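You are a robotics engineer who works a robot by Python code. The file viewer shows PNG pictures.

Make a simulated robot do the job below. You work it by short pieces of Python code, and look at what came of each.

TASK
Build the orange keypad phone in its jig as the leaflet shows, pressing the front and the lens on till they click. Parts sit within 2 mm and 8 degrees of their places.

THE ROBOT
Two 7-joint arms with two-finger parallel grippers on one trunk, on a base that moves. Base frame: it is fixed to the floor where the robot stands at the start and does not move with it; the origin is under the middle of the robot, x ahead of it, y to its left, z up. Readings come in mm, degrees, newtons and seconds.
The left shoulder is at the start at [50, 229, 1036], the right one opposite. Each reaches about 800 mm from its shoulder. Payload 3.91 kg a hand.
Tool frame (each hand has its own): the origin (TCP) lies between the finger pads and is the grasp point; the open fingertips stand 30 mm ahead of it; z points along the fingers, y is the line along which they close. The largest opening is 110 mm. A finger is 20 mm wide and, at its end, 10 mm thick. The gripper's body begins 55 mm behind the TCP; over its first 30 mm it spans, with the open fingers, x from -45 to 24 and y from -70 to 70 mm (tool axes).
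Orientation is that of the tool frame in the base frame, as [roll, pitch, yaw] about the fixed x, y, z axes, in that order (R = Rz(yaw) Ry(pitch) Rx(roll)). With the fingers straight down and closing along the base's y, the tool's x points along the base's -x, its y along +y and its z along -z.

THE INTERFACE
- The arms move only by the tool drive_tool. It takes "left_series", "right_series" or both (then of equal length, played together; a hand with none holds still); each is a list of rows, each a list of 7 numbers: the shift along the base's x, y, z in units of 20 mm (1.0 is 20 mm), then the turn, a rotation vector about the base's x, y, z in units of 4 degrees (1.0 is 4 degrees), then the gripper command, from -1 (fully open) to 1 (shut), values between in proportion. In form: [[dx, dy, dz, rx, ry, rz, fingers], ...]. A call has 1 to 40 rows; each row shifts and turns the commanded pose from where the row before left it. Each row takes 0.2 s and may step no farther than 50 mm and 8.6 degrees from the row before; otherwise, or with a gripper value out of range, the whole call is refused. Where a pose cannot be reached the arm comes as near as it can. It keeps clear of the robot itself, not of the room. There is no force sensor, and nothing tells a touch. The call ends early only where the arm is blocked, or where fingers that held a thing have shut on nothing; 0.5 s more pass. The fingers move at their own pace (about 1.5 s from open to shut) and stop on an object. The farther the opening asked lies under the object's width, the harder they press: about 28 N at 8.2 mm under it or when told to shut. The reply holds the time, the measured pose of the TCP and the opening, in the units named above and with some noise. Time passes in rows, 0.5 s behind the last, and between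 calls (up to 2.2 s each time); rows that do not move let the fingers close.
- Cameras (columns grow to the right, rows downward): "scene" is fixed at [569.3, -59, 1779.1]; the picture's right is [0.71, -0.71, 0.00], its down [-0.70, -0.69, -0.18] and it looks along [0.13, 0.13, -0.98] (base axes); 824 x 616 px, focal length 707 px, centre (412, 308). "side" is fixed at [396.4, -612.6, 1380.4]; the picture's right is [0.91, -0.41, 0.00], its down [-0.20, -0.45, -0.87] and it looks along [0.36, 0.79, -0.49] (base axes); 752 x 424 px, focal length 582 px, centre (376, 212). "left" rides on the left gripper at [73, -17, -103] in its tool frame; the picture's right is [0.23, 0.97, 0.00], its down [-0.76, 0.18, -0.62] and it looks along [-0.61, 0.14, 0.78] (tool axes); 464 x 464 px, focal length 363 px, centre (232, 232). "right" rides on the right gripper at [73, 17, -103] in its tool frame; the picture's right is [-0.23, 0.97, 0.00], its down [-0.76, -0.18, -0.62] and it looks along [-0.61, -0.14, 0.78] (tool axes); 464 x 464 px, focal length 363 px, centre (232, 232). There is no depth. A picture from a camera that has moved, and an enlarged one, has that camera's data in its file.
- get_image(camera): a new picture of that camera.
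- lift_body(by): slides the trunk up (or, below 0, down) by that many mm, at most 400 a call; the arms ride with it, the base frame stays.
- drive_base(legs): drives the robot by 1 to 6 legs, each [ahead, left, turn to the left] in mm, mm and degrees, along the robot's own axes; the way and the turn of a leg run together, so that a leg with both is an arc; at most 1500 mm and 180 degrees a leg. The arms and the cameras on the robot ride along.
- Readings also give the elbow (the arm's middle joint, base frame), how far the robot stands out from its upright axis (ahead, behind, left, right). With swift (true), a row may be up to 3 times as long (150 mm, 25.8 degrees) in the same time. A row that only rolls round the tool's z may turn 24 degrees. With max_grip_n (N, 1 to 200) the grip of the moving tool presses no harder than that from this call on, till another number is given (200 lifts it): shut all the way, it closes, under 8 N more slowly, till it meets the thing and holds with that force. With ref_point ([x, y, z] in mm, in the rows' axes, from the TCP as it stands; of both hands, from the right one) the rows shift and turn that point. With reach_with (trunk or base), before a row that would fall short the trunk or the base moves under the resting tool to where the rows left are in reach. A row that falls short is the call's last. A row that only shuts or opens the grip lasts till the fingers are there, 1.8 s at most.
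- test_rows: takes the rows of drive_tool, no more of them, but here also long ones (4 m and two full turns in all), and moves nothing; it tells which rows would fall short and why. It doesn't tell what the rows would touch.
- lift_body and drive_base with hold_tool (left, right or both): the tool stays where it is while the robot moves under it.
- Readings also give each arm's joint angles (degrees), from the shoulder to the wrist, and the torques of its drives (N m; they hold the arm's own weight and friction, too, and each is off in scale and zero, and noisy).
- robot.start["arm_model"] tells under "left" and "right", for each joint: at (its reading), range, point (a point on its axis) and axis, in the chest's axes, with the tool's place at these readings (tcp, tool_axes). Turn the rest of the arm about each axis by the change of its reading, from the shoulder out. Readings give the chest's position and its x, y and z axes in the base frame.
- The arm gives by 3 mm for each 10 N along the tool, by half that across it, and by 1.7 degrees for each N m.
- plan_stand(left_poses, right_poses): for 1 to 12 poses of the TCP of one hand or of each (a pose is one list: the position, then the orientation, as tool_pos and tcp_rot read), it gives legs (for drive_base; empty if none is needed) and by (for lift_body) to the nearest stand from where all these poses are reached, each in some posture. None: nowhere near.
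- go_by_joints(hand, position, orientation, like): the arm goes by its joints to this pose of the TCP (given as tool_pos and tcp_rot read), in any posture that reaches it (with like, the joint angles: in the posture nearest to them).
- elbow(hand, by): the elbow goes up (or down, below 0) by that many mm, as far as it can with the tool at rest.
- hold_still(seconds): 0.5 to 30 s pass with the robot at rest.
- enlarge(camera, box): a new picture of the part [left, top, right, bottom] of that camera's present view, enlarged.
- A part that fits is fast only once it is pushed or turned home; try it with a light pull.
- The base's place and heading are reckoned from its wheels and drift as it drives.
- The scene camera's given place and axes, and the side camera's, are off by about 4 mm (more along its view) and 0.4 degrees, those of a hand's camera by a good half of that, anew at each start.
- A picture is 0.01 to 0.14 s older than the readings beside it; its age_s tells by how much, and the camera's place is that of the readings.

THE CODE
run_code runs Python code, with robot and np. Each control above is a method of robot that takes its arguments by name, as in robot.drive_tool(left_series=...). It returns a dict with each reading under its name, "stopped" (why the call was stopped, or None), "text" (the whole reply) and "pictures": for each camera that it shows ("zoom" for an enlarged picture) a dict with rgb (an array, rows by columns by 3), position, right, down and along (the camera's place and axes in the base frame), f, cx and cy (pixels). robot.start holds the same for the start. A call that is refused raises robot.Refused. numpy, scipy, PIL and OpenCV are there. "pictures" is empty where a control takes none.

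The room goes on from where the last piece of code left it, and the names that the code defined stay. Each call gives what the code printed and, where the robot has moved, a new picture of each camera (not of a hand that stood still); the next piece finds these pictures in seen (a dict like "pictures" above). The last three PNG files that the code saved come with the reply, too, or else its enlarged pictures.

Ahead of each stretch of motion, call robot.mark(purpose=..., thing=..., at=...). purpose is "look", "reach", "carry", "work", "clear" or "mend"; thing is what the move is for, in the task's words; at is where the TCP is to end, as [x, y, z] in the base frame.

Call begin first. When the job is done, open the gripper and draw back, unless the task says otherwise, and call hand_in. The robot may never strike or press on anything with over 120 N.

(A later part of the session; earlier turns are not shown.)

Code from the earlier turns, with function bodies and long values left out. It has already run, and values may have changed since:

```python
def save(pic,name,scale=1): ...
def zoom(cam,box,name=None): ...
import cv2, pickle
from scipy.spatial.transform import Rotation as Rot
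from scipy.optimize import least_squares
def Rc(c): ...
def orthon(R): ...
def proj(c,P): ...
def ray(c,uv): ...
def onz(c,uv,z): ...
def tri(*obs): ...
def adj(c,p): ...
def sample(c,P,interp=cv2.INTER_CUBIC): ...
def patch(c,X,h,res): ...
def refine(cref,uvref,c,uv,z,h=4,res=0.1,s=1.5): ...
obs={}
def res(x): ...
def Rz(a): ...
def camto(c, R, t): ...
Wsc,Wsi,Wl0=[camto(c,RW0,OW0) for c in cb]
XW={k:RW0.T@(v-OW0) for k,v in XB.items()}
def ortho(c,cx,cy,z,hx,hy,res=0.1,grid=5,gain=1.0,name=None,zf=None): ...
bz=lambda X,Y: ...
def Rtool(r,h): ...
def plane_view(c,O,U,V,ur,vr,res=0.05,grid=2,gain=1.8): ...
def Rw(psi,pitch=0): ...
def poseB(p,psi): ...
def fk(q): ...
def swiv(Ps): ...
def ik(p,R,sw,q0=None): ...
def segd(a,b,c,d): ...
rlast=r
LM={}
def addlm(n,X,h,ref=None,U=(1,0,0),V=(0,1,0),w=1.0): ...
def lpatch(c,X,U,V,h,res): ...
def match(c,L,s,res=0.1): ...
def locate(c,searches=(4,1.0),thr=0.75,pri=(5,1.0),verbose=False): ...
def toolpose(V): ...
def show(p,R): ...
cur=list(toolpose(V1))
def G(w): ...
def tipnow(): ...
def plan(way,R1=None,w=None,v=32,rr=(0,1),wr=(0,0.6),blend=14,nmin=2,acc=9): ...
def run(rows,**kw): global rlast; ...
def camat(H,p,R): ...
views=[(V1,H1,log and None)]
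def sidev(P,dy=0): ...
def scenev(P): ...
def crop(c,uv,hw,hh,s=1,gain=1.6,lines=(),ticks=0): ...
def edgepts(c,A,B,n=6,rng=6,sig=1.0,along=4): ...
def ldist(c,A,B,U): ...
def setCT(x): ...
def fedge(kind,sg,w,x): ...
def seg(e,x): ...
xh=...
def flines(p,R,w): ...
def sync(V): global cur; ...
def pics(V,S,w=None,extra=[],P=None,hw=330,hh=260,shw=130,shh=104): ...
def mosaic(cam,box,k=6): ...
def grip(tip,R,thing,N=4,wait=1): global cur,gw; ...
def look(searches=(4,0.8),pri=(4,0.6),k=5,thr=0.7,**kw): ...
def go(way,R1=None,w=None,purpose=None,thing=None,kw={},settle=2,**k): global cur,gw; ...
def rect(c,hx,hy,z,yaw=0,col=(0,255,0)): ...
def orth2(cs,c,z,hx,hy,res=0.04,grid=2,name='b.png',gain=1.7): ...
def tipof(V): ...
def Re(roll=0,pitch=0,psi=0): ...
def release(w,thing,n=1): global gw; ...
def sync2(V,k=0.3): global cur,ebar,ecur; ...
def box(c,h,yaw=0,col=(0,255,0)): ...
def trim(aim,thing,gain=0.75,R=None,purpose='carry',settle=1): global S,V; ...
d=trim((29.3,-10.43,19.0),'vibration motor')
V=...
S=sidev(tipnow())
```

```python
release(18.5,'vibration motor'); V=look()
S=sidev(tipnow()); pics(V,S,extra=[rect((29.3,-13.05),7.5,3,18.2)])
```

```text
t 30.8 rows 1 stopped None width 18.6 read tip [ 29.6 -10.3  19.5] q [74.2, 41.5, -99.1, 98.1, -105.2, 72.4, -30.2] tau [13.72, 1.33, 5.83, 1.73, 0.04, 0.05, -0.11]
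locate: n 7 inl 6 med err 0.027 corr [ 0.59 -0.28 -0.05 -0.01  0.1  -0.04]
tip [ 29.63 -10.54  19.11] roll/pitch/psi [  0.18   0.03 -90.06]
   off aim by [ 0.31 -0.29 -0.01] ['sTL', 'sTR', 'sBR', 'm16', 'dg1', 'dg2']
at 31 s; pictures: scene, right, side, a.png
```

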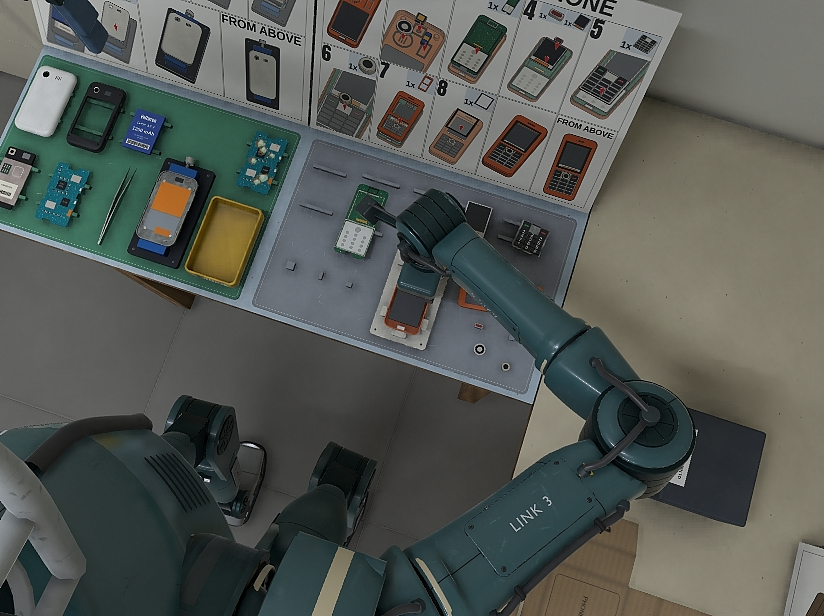

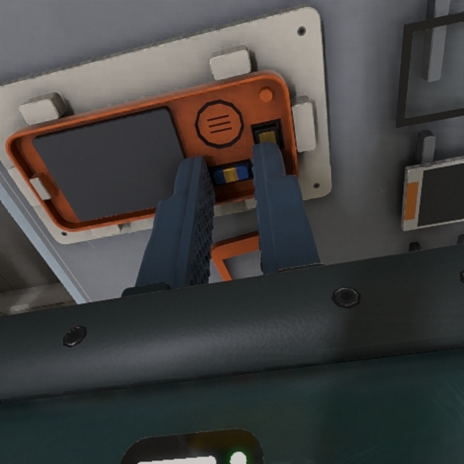

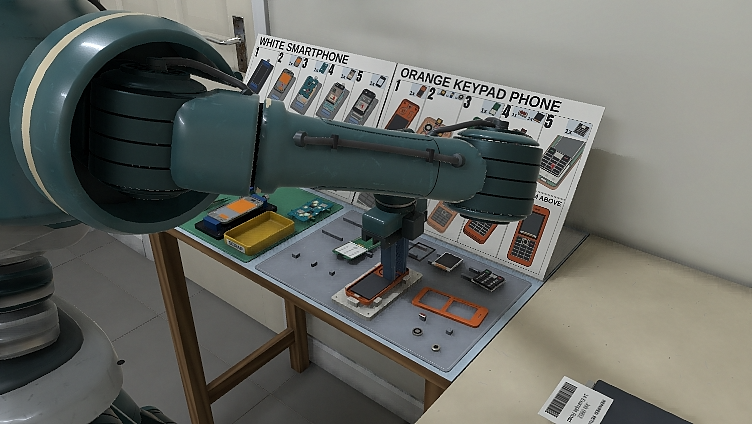

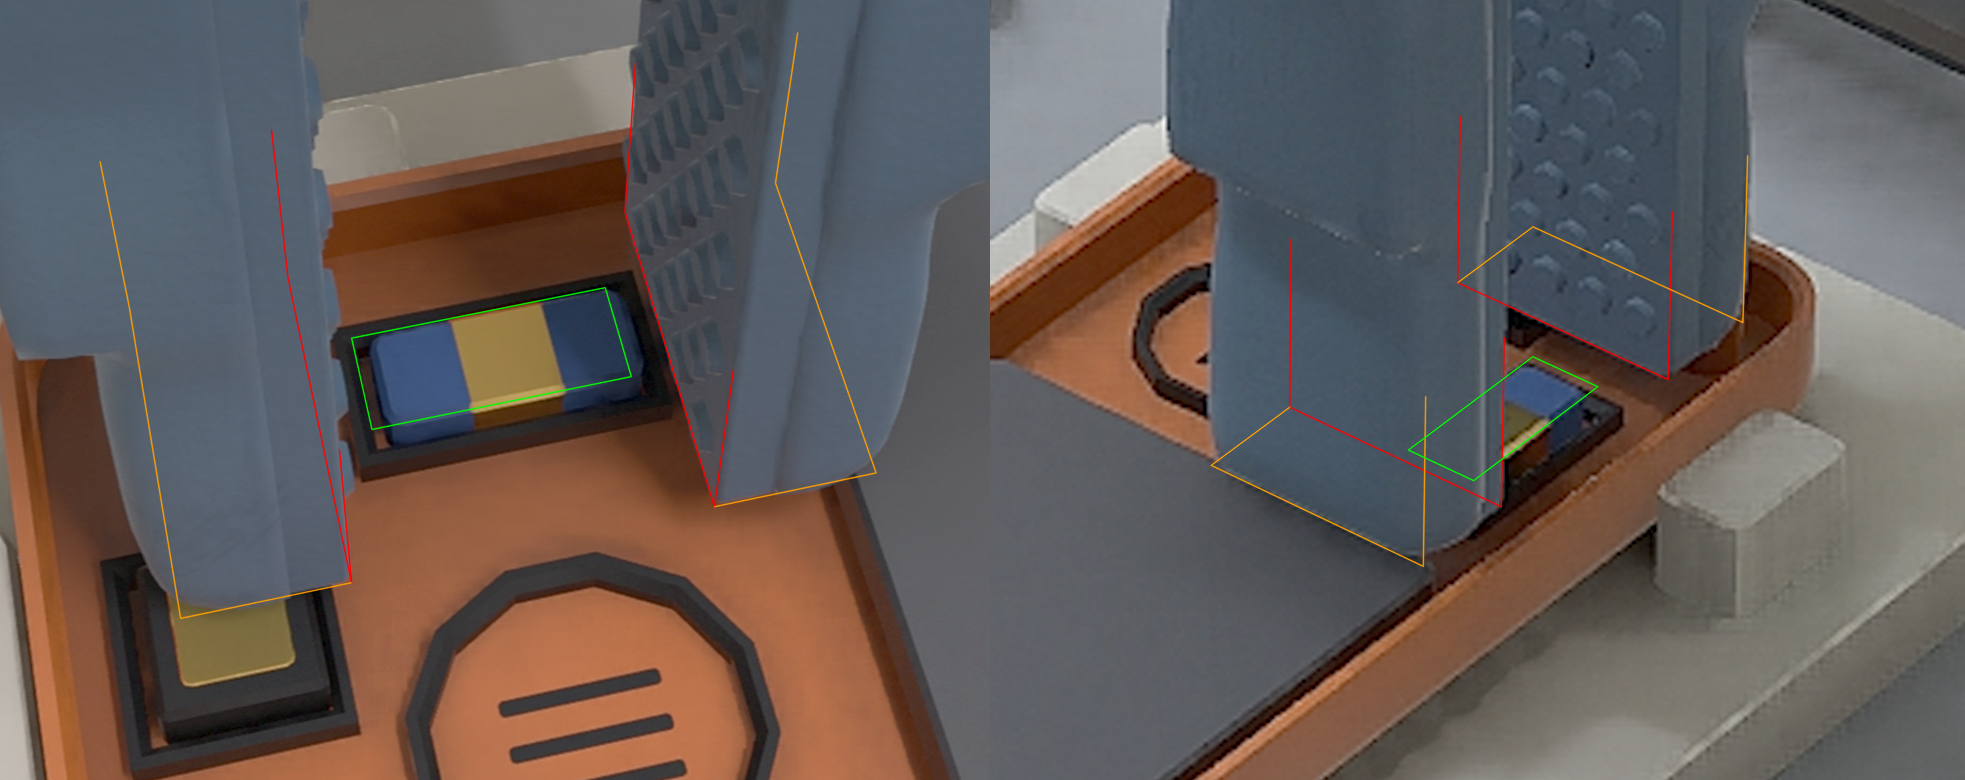

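```python
uv,sc=match(V,LM['slots'],1.5); LM['slots']['X']=onz(V,uv,LM['slots']['X'][2]); print('shell shift',LM['slots']['X']-LM['slots']['Xt'])
# the front's window corners and slot as extra landmarks
addlm('fslot',XW['fslot'],5.5,w=0.3); addlm('ear',[-15.95,-99.95,9.6],2.6,w=0.1); LM.pop('ear')
sync2(V,0.0); t=tipnow()
r=go([(t[0],t[1],40),(-45.45,-111.3,36),(-45.45,-111.3,5.5)],Re(0,0,-90),w=22,wr=(0.3,0.7),purpose='reach',thing='speaker',acc=6,settle=3)
def circ(c,rad,z,col=(0,255,0)): return ([(c[0]+rad*np.cos(a),c[1]+rad*np.sin(a),z) for a in np.linspace(0,2*np.pi,40)],col)
V=look(verbose=True); S=sidev(tipnow()); pics(V,S,extra=[circ((-45.45,-111.3),8,3.5)])
SJ=sidev((30,0,18)); CJ=scenev((0,0,18)); orth2([CJ,SJ],(35,0),18.3,24,26,res=0.06)
```

```text
shell shift [-0.24 -0.2   0.  ]
   e [ 0.69 -0.04  0.43] mean [ 0.43 -0.14  0.28]
t 34.1 rows 16 stopped None width 21.7 read tip [ -46.5 -111.     5.6] q [72.1, 62.9, -103.7, 112.8, -110.2, 66.6, -35.0] tau [10.5, 2.19, 5.43, 1.92, 0.05, 0.17, -0.09]
locate: n 3 inl 3 med err 0.053 corr [-1.13 -0.95  3.89  1.25 -0.31 -0.07]
{'spk': (0.97, 0.05), 'nav': (0.99, 0.03), 'm4': (0.84, 0.06)}
tip [ -45.94 -109.26    7.73] roll/pitch/psi [  0.31   1.25 -90.07]
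   off aim by [-0.49  2.04  2.23] ['spk', 'nav', 'm4']
at 34 s; pictures: scene, right, side, a.png, b.png
```

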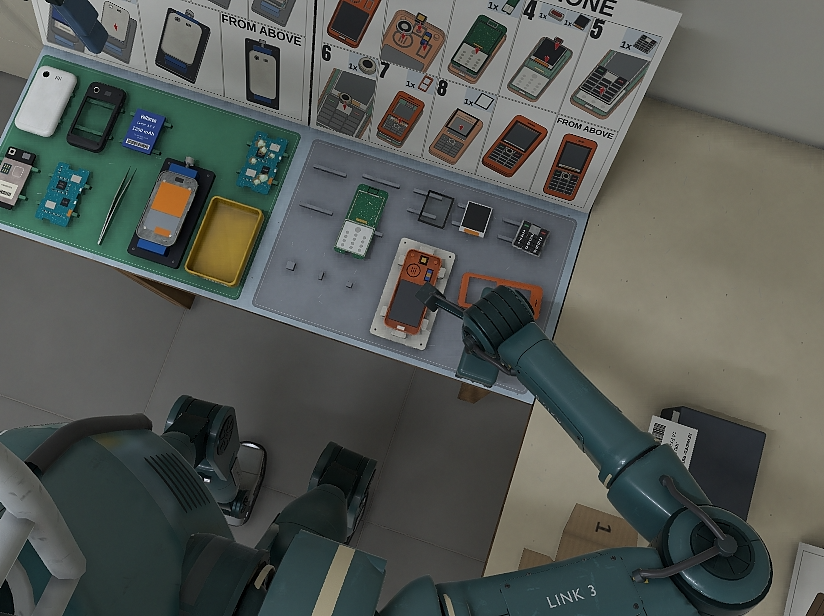

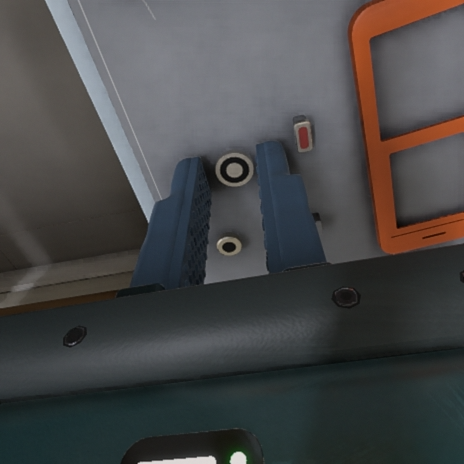

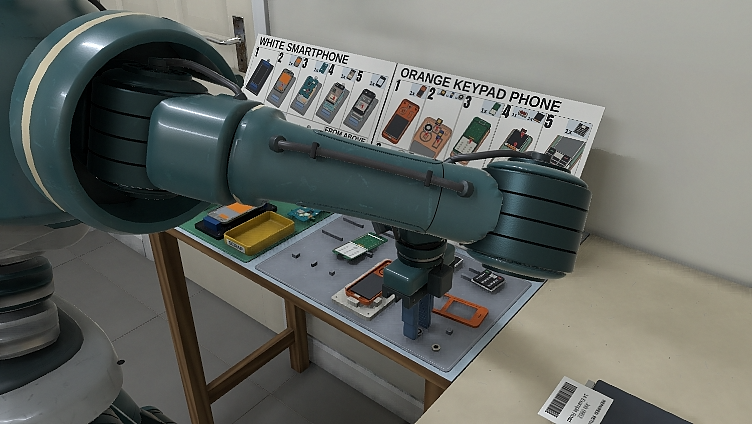

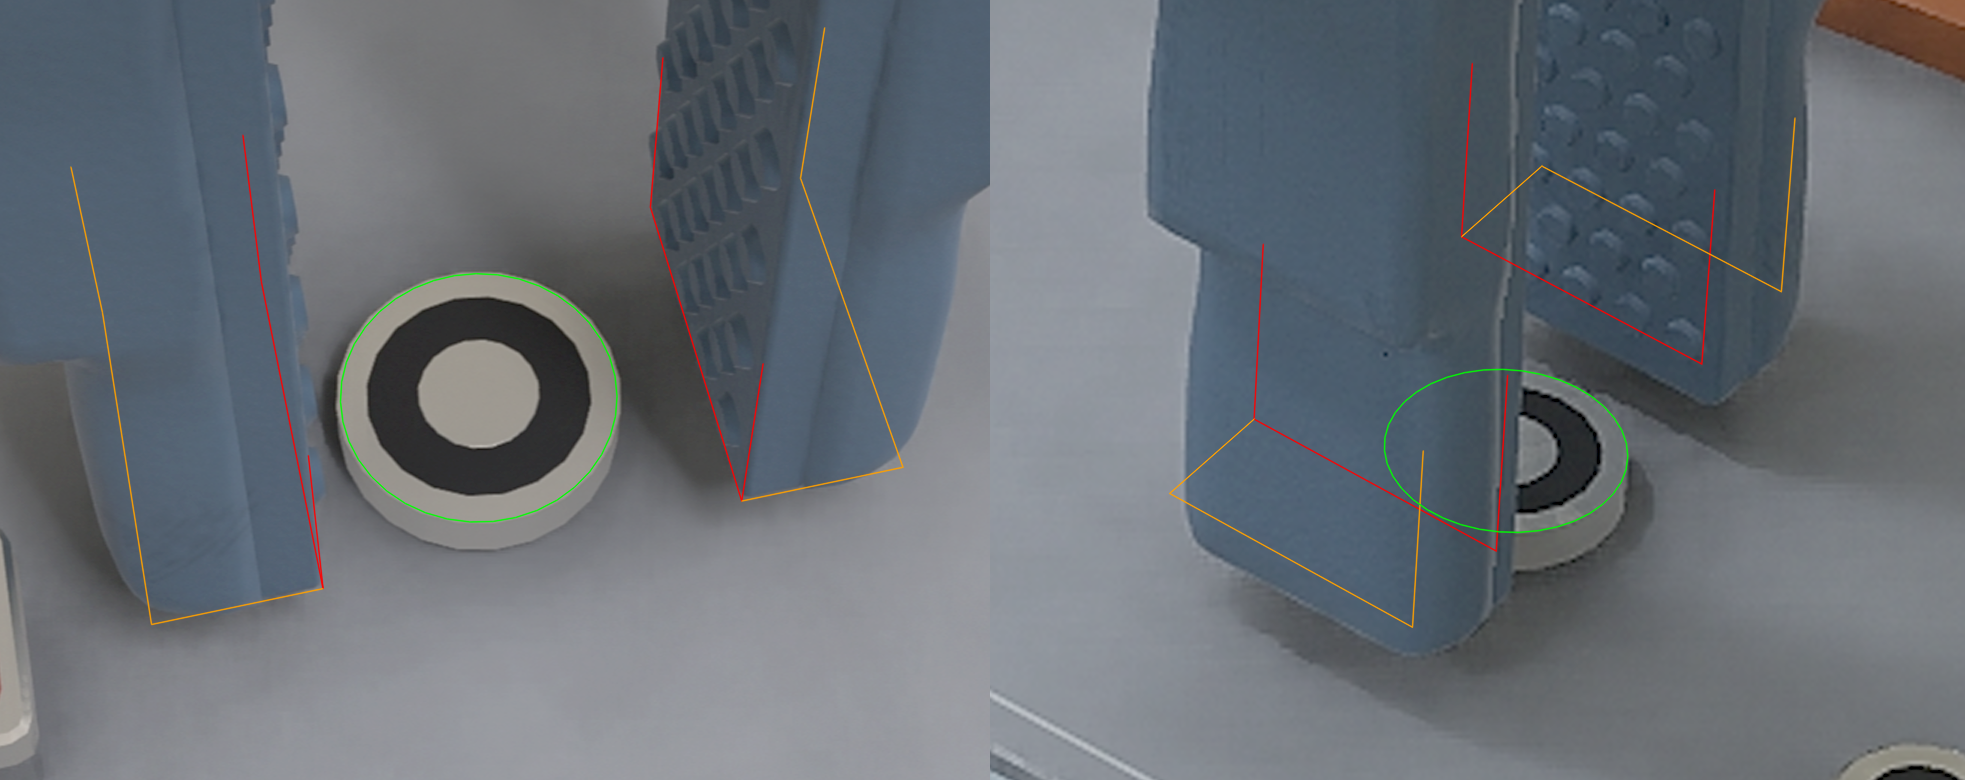

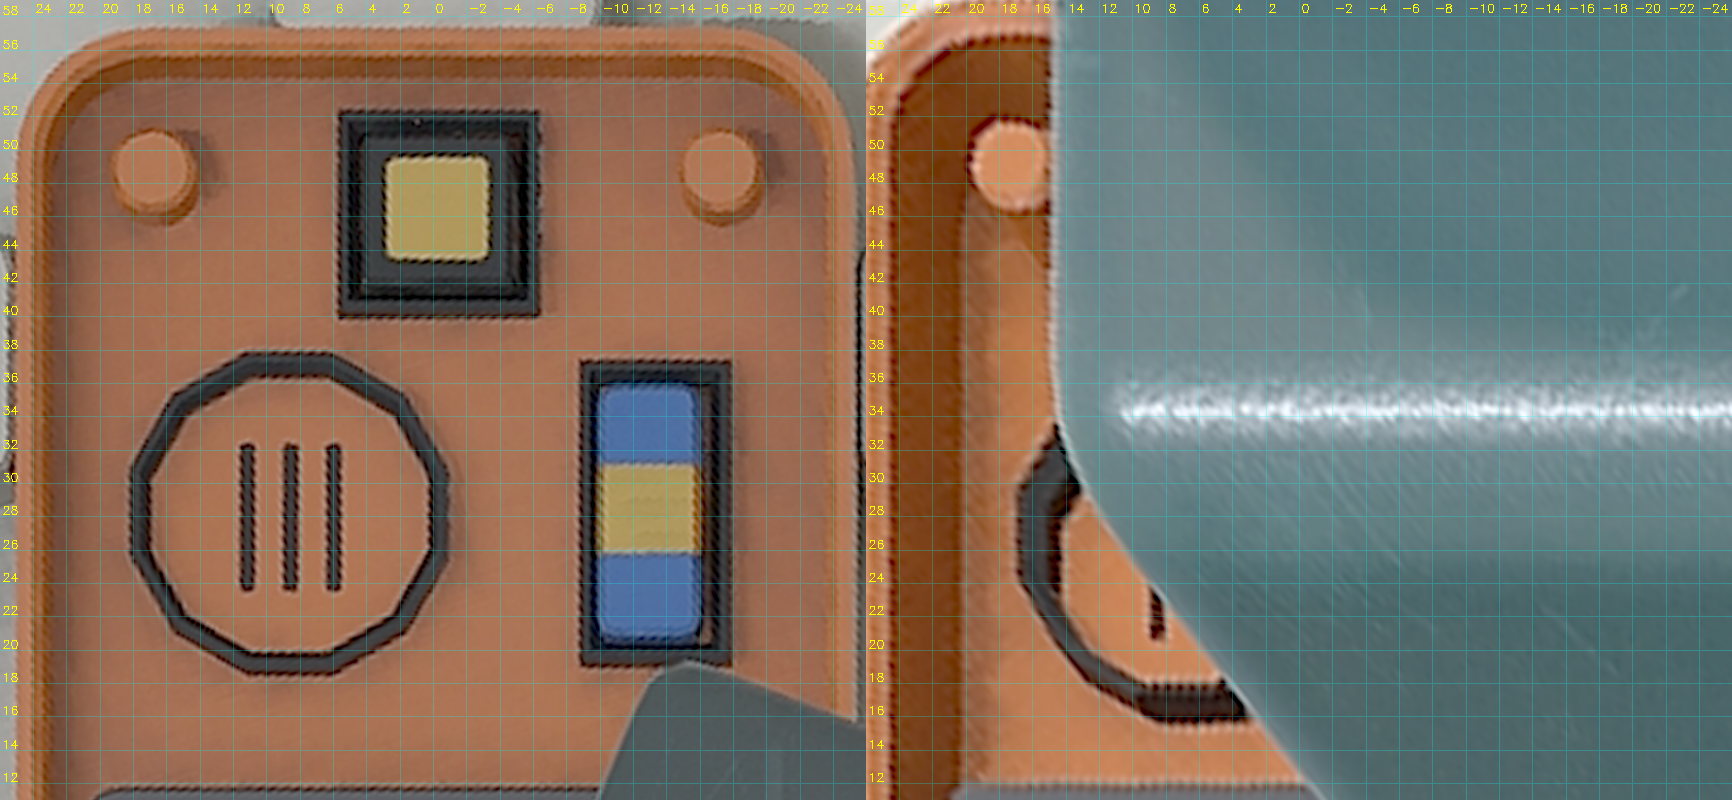

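```python
addlm('ear',onz(Wsc,obs['ear'][0][1],9.6),4.6,w=0.3)
for n,uv in {'fw1':(1350,882),'fw2':(1320,1036),'fw3':(1511,912),'fw4':(1486,1066)}.items(): addlm(n,onz(Wsc,uv,4.66),3,w=0.12)
def sedges(p,R,w):
    a,b=xh[6:8]; d=R.T@(Wsi['position']-p); sx=np.sign(d[0]); sn=np.sign(d[1]); y0=w/2+b; y1=w/2+10
    L=[((sx*8.5,-sn*y0,30),(sx*max(-6,9-0.6*w),-sn*y0,30)),((6,sn*y1,30),(-6,sn*y1,30)),
       ((-sx*a,sn*y1,26),(-sx*a,sn*y1,21)),((sx*a,-sn*y1,26),(sx*a,-sn*y1,21)),((sx*a,-sn*(y0+1),29.9),(sx*a,-sn*(y0+2.6),29.9))]
    return [(p+R@np.array(A),p+R@np.array(B)) for A,B in L]
def linfo(L):
    if 'I' not in L:
        A=lpatch(L['ref'],L['Xt'],L['U'],L['V'],L['h'],0.1); A=cv2.GaussianBlur(A,(0,0),2)
        gy,gx=np.gradient(A,axis=(0,1)); M=np.array([[np.sum(gx*gx),np.sum(gx*gy)],[np.sum(gx*gy),np.sum(gy*gy)]])
        e,Q=np.linalg.eigh(M); L['I']=np.diag((e/e.max())**0.9)@Q.T
    return L['I']
def fuse(H,S,w,verbose=False,start=None):
    p0,R0=cur if start is None else start; t0=p0+R0@[0,0,30]
    def pose(x):
        R=Rot.from_rotvec(np.radians(x[3:])).as_matrix()@R0; return t0+x[:3]-R@[0,0,30],R
    x=np.zeros(6)
    for s,rng in((3,7),(1.0,3.5),(0.7,2.5)):
        c=camat(H,*pose(x)); ob={}
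        for k,L in LM.items():
            uv,sc=match(c,L,s)
            if sc>0.75: ob[k]=uv
        EP=[edgepts(S,A,B,n=4,rng=rng,along=1) for A,B in sedges(*pose(x),w)]
        def parts(x):
            c=camat(H,*pose(x)); rl=[]
            for k,uv in ob.items():
                L=LM[k]; d=ray(c,uv); n=np.cross(L['U'],L['V']); P=c['position']+d*((L['X']-c['position'])@n)/(d@n)-L['X']
                rl.append(linfo(L)@[P@L['U'],P@L['V']])
            return np.array(rl).reshape(-1,2),[ldist(S,A,B,U) for (A,B),U in zip(sedges(*pose(x),w),EP)]
        ww=np.array([LM[k]['w'] for k in ob]).reshape(-1,1)
        def f(x):
            rl,re=parts(x); return np.r_[(rl*ww/0.06).ravel(),np.concatenate(re)/0.8,x[:3]/3,x[3:]/0.35]
        x=least_squares(f,x,loss='soft_l1').x; so=least_squares(f,x,loss='cauchy',f_scale=2); x=so.x
    rl,re=parts(x); V=camat(H,*pose(x)); V['ob']=ob; V['width']=w
    sd=np.sqrt(np.diag(np.linalg.inv(so.jac.T@so.jac)))
    show(*pose(x)); print('   off aim',(tipof(V)-tipnow()).round(2),'sd',sd.round(2),'side px',[round(float(e.mean()),1) if len(e) else None for e in re],{k:round(float(np.linalg.norm(e)),2) for k,e in zip(ob,rl)})
    return V
def look(**kw):
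    global S
    H=mosaic('right',[0,0,464,310],k=5); S=sidev(tipnow()); V=fuse(H,S,rlast['right_width']); views.append(V); return V
V=look(); pics(V,S,extra=[circ((-45.45,-111.3),8,3.5)])
```

```text
tip [ -46.29 -110.8     4.78] roll/pitch/psi [ -0.22  -0.   -90.09]
   off aim [-0.84  0.5  -0.72] sd [0.05 0.05 0.08 0.13 0.13 0.08] side px [0.1, -0.0, -0.4, 0.2, 0.2] {'spk': 0.01, 'nav': 0.02, 'fslot': 0.05, 'ear': 0.02, 'fw2': 0.05, 'fw4': 0.4}
at 34 s; pictures: a.png
```

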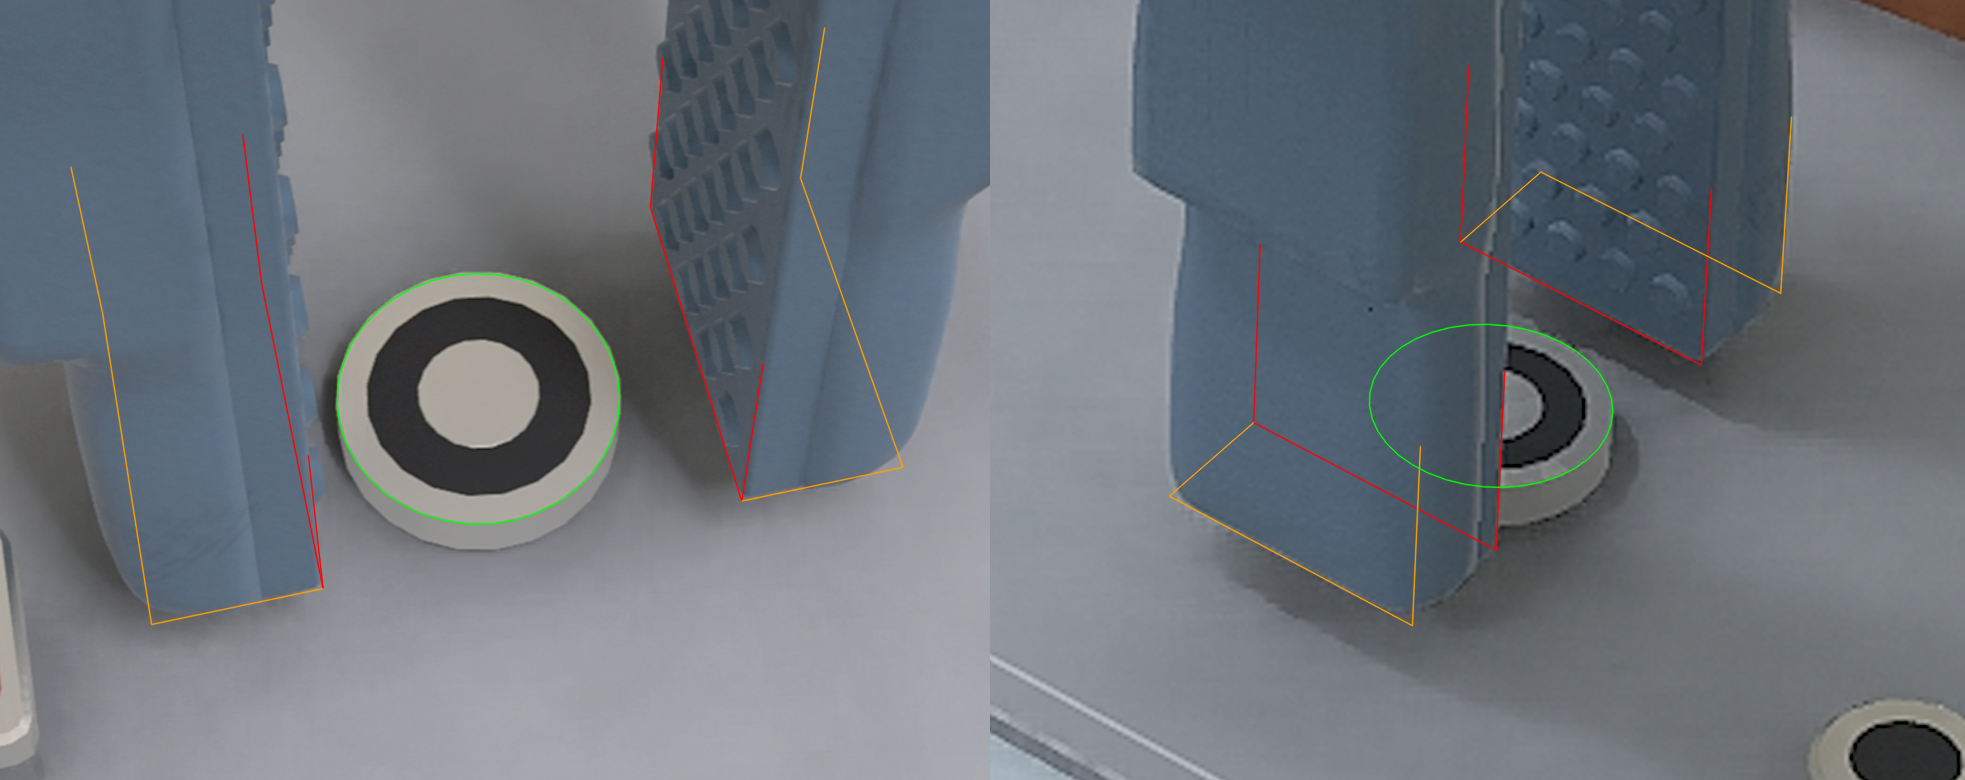

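```python
sync2(V,0.5)
aim=np.array([-45.45,-111.1,1.9])
r=go([aim],Re(-0.05,0,-90),purpose='reach',thing='speaker',acc=2,settle=3)
V=look(); d=tipof(V)-aim
if abs(d[2])<0.45 and abs(d[0])<1:
    LM.pop('spk'); grip(None,None,'speaker'); V=look()
pics(V,S,extra=[circ((-45.45,-111.3),8,3.5)])
```

```text
e [-0.41  0.36 -0.44] mean [ 0.26 -0.04  0.13]
t 35.6 rows 7 stopped None width 21.7 read tip [ -44.1 -111.6    3.3] q [71.9, 62.8, -103.7, 112.5, -110.3, 66.4, -35.2] tau [10.94, 3.07, 5.15, 1.91, 0.04, 0.2, -0.09]
tip [ -45.98 -111.71    2.63] roll/pitch/psi [ -0.22   0.01 -90.09]
   off aim [-0.53 -0.61  0.73] sd [0.04 0.05 0.08 0.13 0.13 0.09] side px [0.0, -0.1, -0.4, 0.2, 0.1] {'spk': 0.01, 'nav': 0.02, 'fslot': 0.05, 'ear': 0.02, 'fw2': 0.05, 'fw4': 0.42}
at 36 s; pictures: scene, side, a.png
```

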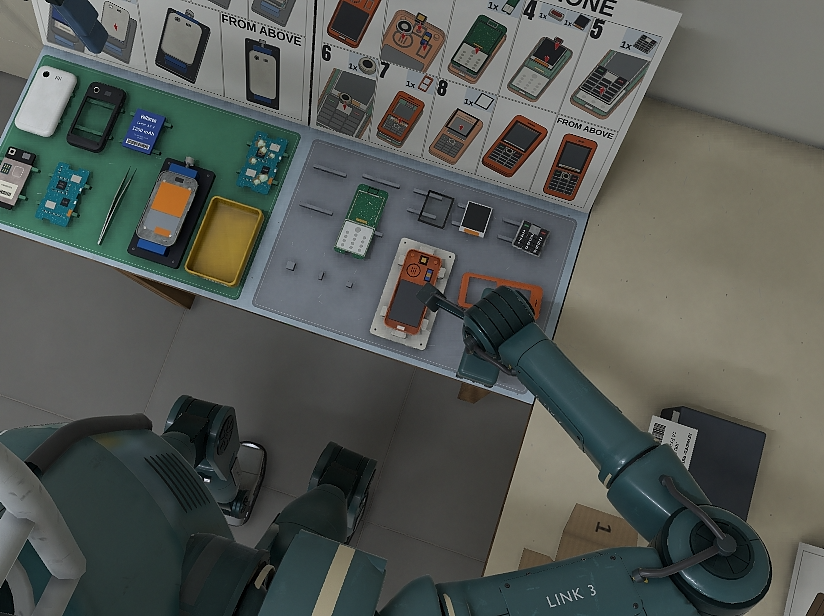

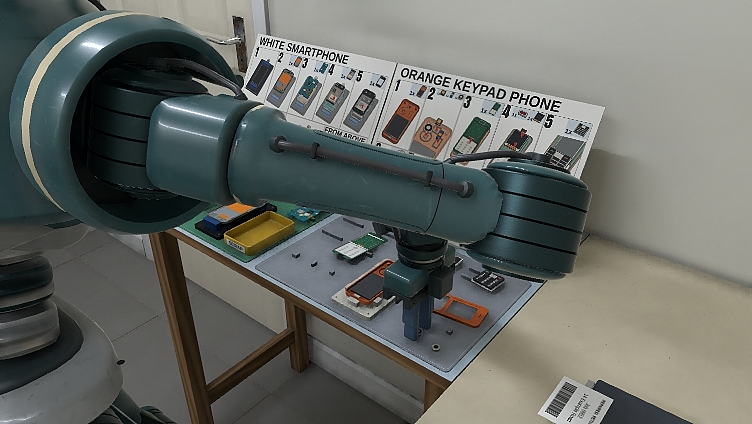

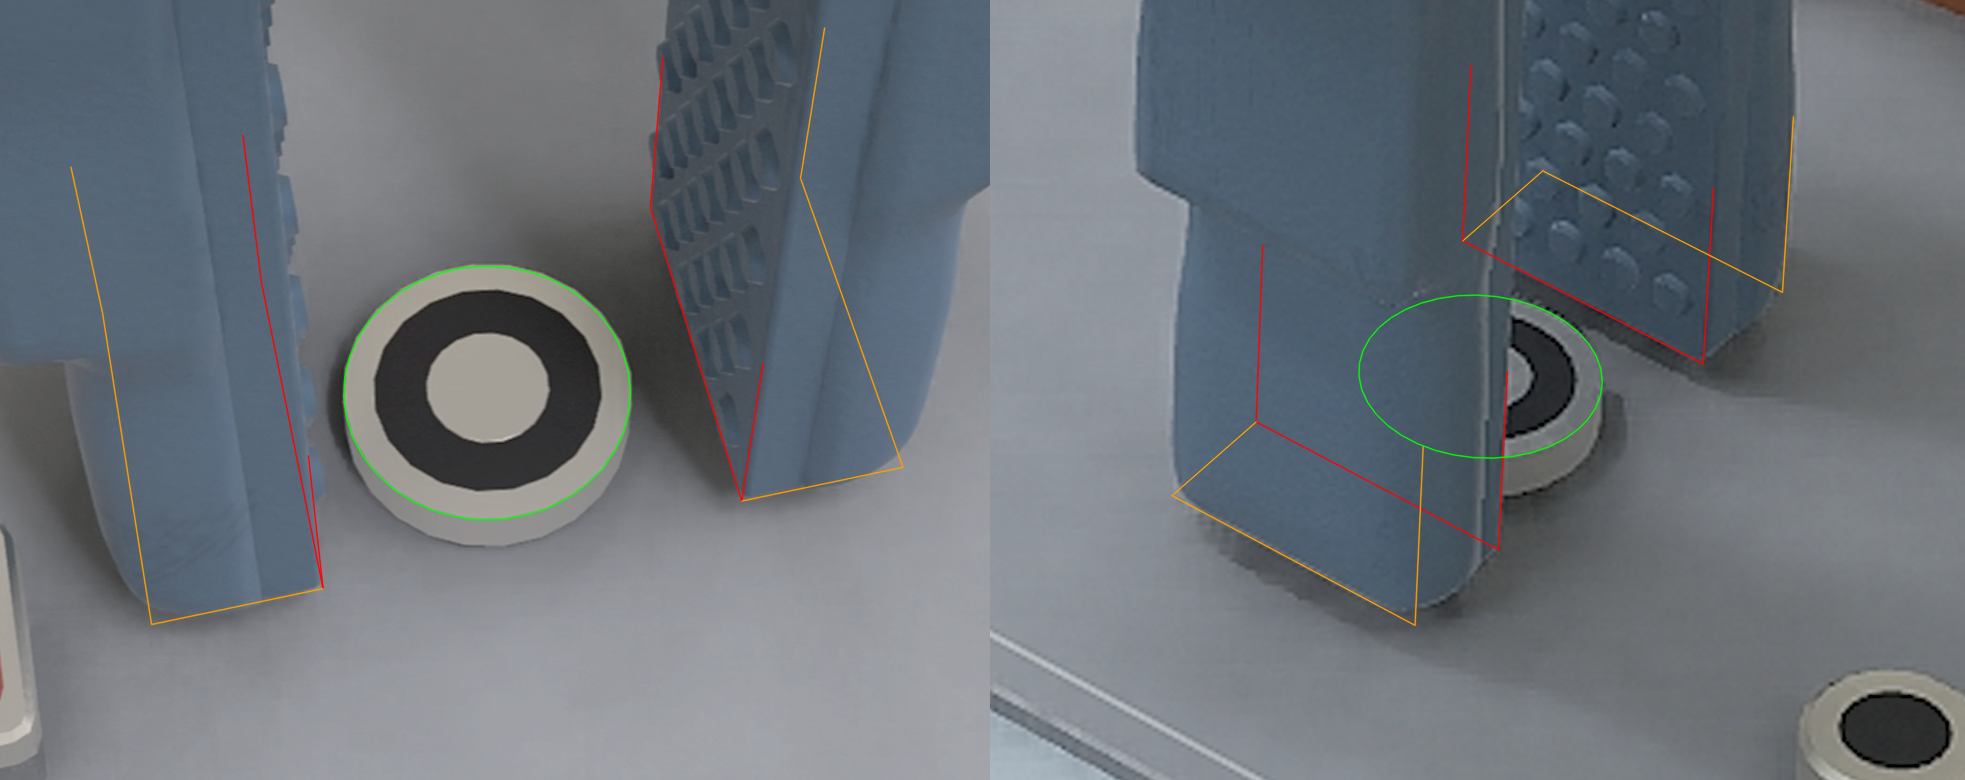

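```python
d=trim((-45.45,-111.6,1.8),'speaker',purpose='reach',gain=0.85)
if abs(d[2])<0.45 and abs(d[0])<1:
    LM.pop('spk'); grip(None,None,'speaker'); V=look()
pics(V,S,extra=[circ((-45.45,-111.3),8,3.5)])
```

```text
e [-0.6  -0.45  0.57] mean [ 0.09 -0.12  0.22]
t 36.3 rows 3 stopped None width 21.7 read tip [ -43.3 -110.5    2.7] q [71.8, 62.6, -103.7, 112.2, -110.3, 66.3, -35.2] tau [10.29, 2.5, 5.55, 1.98, 0.05, 0.13, -0.04]
tip [ -44.98 -111.54    1.41] roll/pitch/psi [ -0.18  -0.22 -89.99]
   off aim [ 0.55  0.08 -0.51] sd [0.07 0.07 0.15 0.18 0.14 0.11] side px [-2.8, 4.4, -0.2, 0.2, -0.7] {'spk': 0.08, 'nav': 0.01, 'fslot': 0.03, 'ear': 0.14}
   from wanted [ 0.47  0.06 -0.39]
t 37.1 rows 1 stopped None width 15.0 read tip [ -43.4 -110.5    2.6] q [71.8, 62.6, -103.7, 112.2, -110.3, 66.3, -35.2] tau [10.74, 2.4, 5.39, 1.82, 0.1, 0.11, -0.12]
tip [ -45.07 -111.38    1.55] roll/pitch/psi [ -0.12  -0.02 -90.02]
   off aim [ 0.46  0.24 -0.37] sd [0.09 0.08 0.13 0.27 0.17 0.12] side px [1.2, 0.6, -0.8, 0.6, -0.0] {'nav': 0.02, 'fslot': 0.09, 'ear': 0.07, 'fw2': 0.12, 'fw4': 0.47}
at 37 s; pictures: scene, right, side, a.png
```

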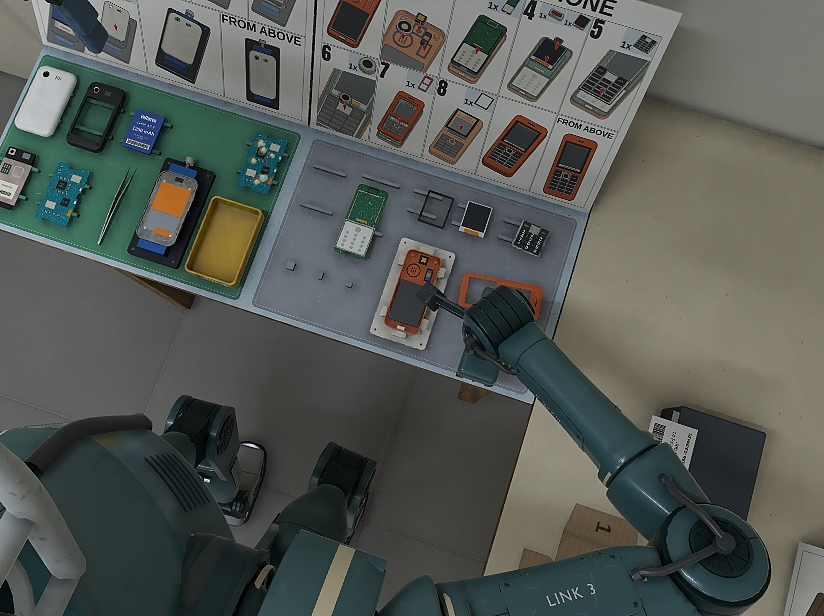

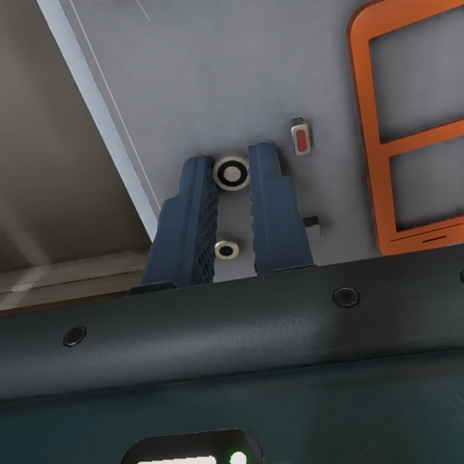

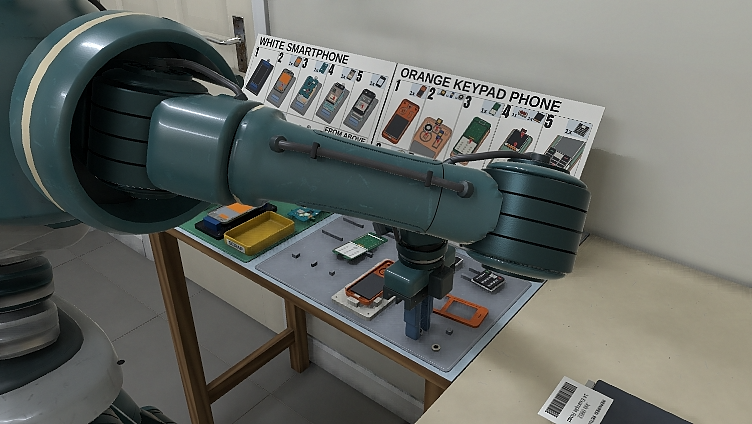

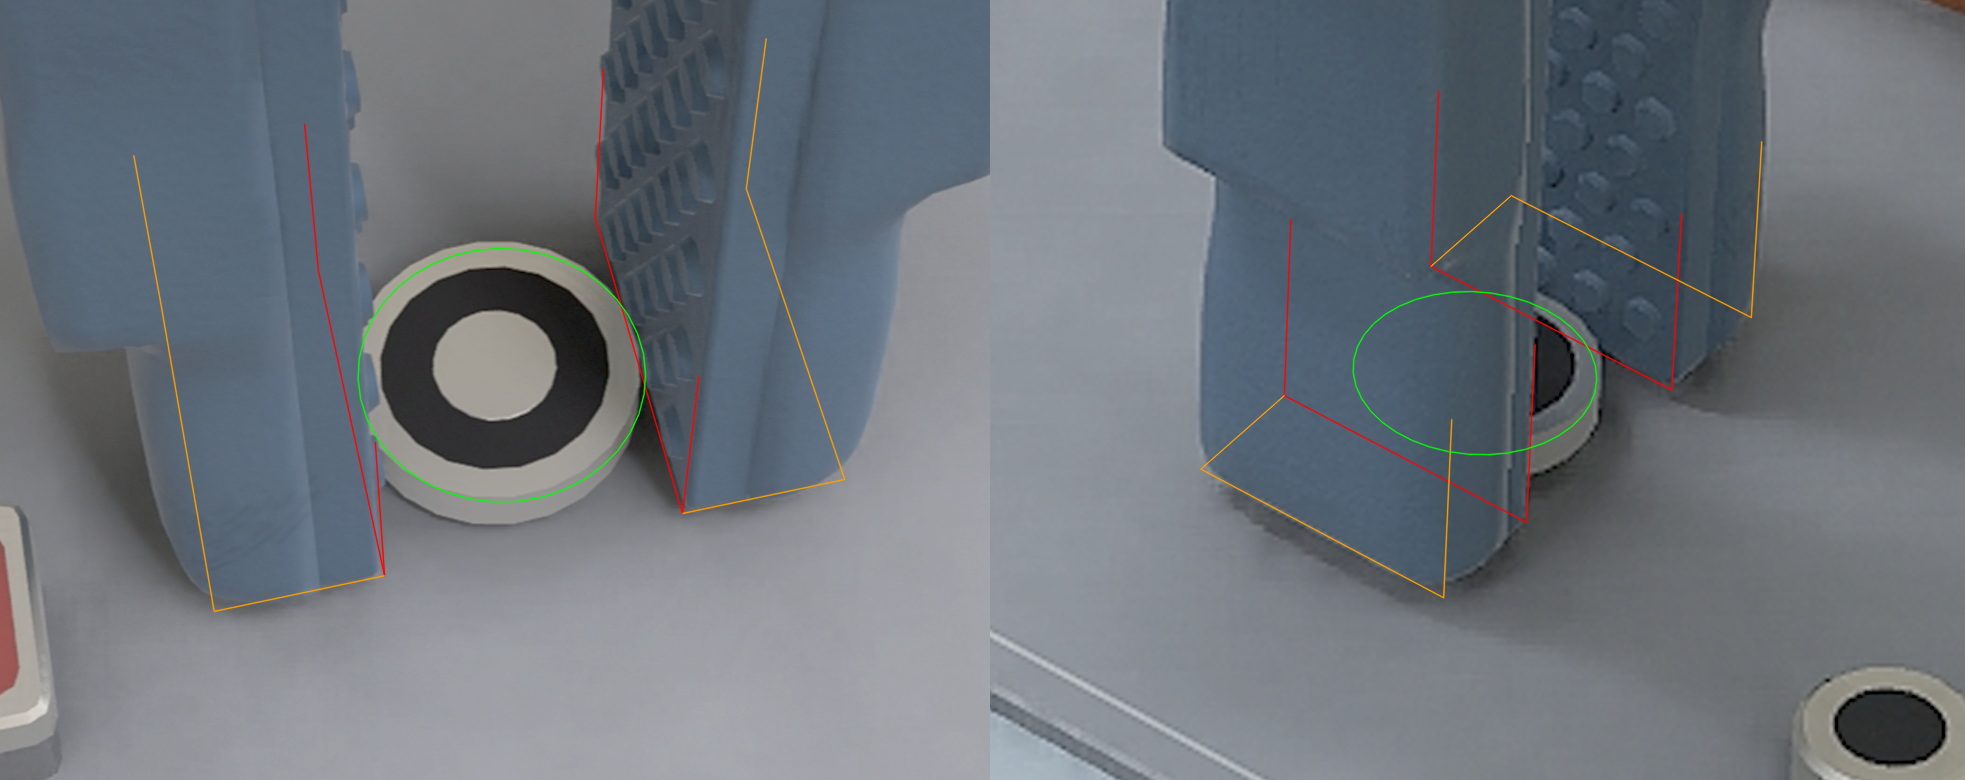

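```python
Lspk=dict(X=None,Xt=np.array([-45.45,-111.29,3.6]),h=5,ref=Wsc,U=np.array([1.,0,0]),V=np.array([0,1.,0]))
def findon(V,L,X,s=2):
    L=dict(L); L['X']=np.array(X,float); uv,sc=match(V,L,s); return (onz(V,uv,X[2]) if sc else None),sc
t=tipof(V); P,sc=findon(V,Lspk,[t[0],t[1],3.6]); off=P-t; print(P,sc,off)
sync2(V,0.0); t=tipnow(); tg=np.array([28.75,8.82])-off[:2]
r=go([(t[0],t[1],40),(tg[0],tg[1],42),(tg[0],tg[1],20.8)],Re(-0.1,0,-90),purpose='carry',thing='speaker',acc=6,settle=3)
LM.pop('slots')
V=look(); pics(V,S); t=tipof(V); P,sc=findon(V,Lspk,t+off); print(P,sc,P-t)
```

```text
[ -45.1  -111.69    3.6 ] 0.9921730756759644 [-0.03 -0.31  2.05]
   e [-0.15 -0.21  0.2 ] mean [ 0.04 -0.14  0.22]
t 40.6 rows 17 stopped None width 15.4 read tip [30.4  8.6 22.1] q [74.9, 38.7, -99.5, 97.8, -104.9, 72.9, -27.8] tau [14.47, 1.48, 6.04, 1.6, 0.07, 0.07, -0.1]
tip [29.43  8.97 21.11] roll/pitch/psi [  0.05   0.1  -90.05]
   off aim [ 0.65 -0.16  0.31] sd [0.07 0.04 0.08 0.16 0.11 0.03] side px [0.6, 0.1, -0.5, 0.4, 0.4] {'sTL': 0.02, 'sTR': 0.02, 'sBL': 0.02, 'm16': 0.01, 'dg1': 0.01, 'dg2': 0.01}
[29.34  8.67 23.16] 0.9892363548278809 [-0.09 -0.3   2.05]
at 41 s; pictures: scene, right, side, a.png
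```

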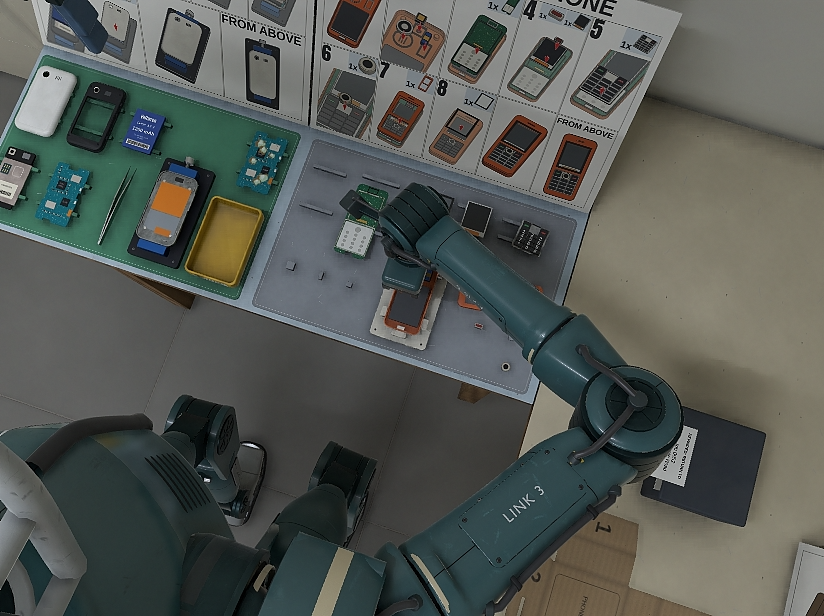

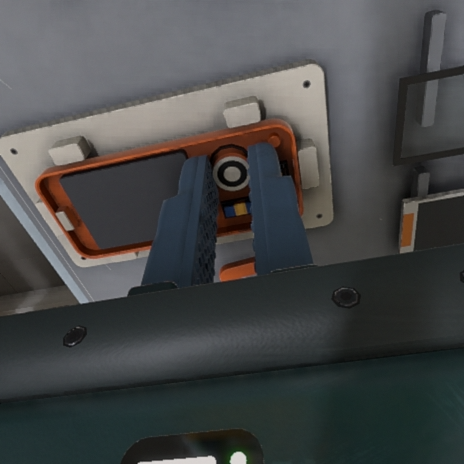

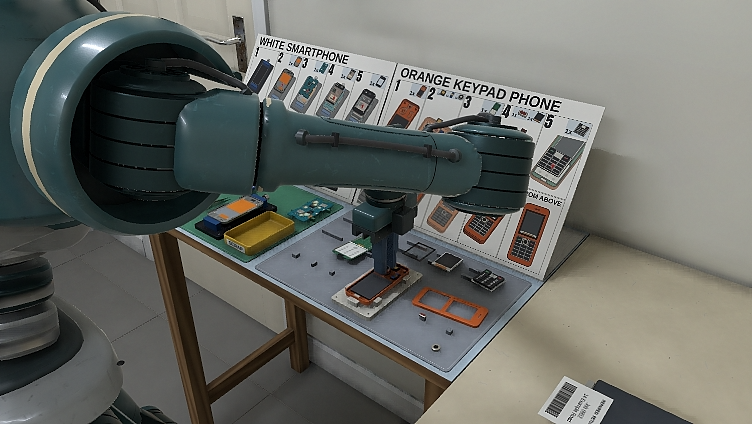

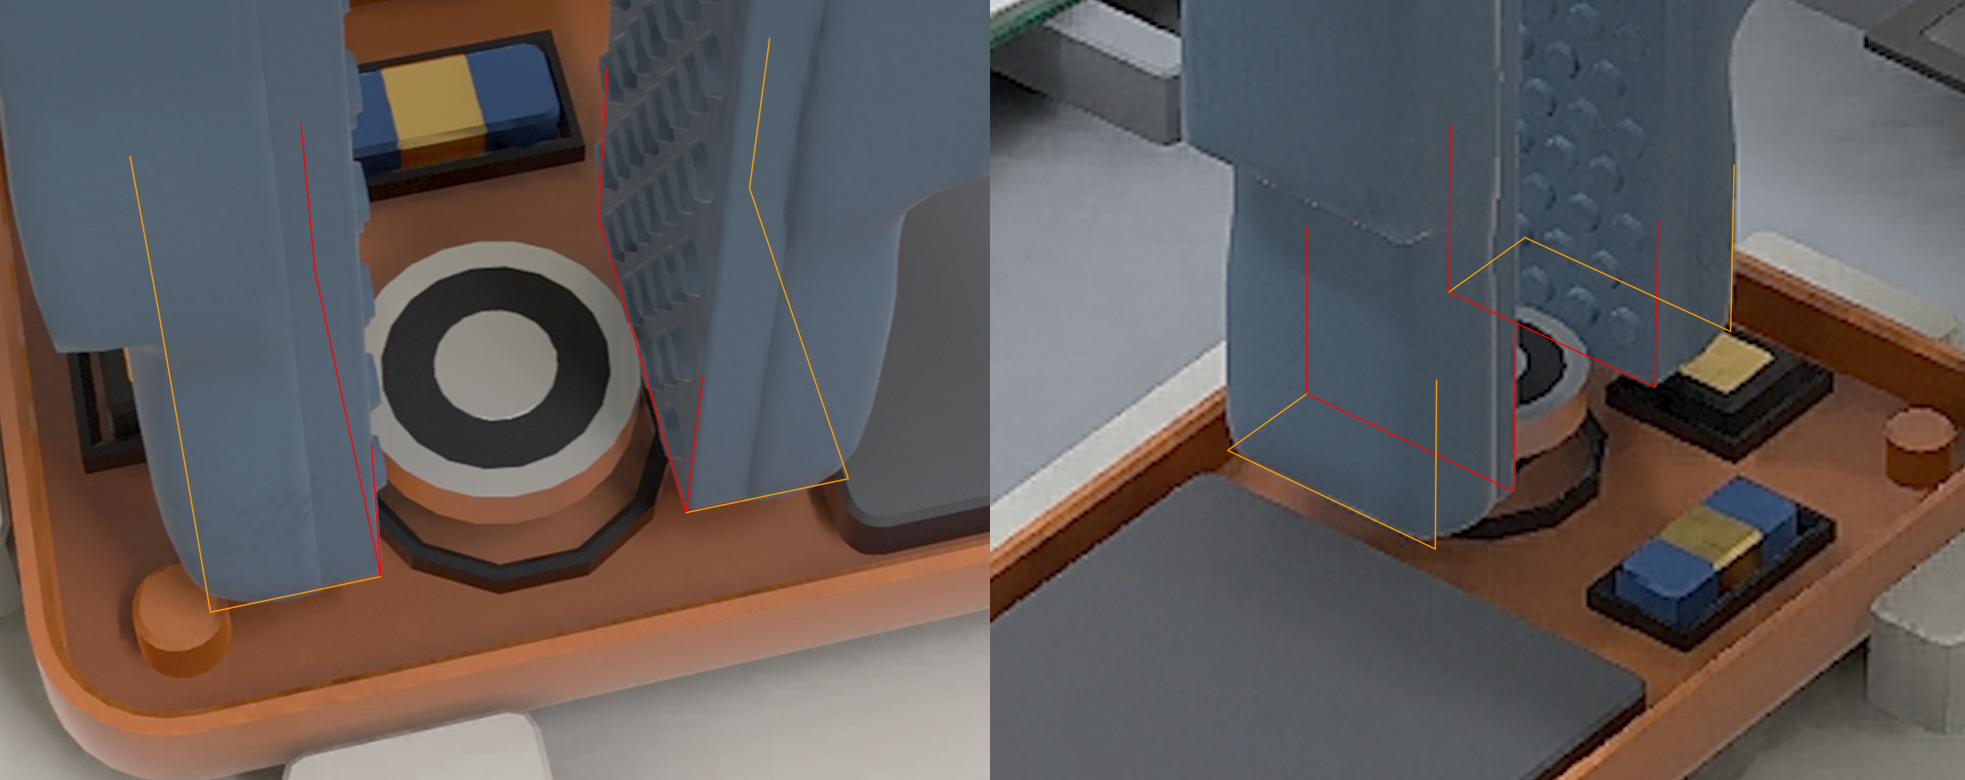

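```python
aim=np.array([28.83,9.12,19.45]); sync2(V,0.2)
r=go([aim+[0,0,0.1]],None,purpose='carry',thing='speaker',acc=2,settle=3)
V=look(); d=tipof(V)-aim; print(d)
if np.hypot(*d[:2])<0.45 and -0.3<d[2]<0.5:
    release(19.3,'speaker'); V=look()
pics(V,S,extra=[circ((28.75,8.82),8,18.5)])
```

```text
e [ 0.69 -0.3   0.53] mean [ 0.17 -0.17  0.28]
t 41.9 rows 6 stopped None width 15.4 read tip [29.7  9.  21. ] q [74.8, 38.7, -99.6, 97.7, -105.0, 72.8, -27.9] tau [13.98, 0.53, 6.11, 1.42, 0.07, 0.09, -0.09]
tip [29.47  8.94 20.28] roll/pitch/psi [  0.07   0.09 -90.05]
   off aim [ 0.64 -0.18  0.73] sd [0.06 0.04 0.08 0.16 0.11 0.03] side px [0.4, 0.2, -0.4, 0.4, 0.2] {'sTL': 0.01, 'sTR': 0.02, 'sBL': 0.03, 'm16': 0.01, 'dg1': 0.01, 'dg2': 0.01}
[ 0.64 -0.18  0.83]
at 42 s; pictures: scene, side, a.png
```

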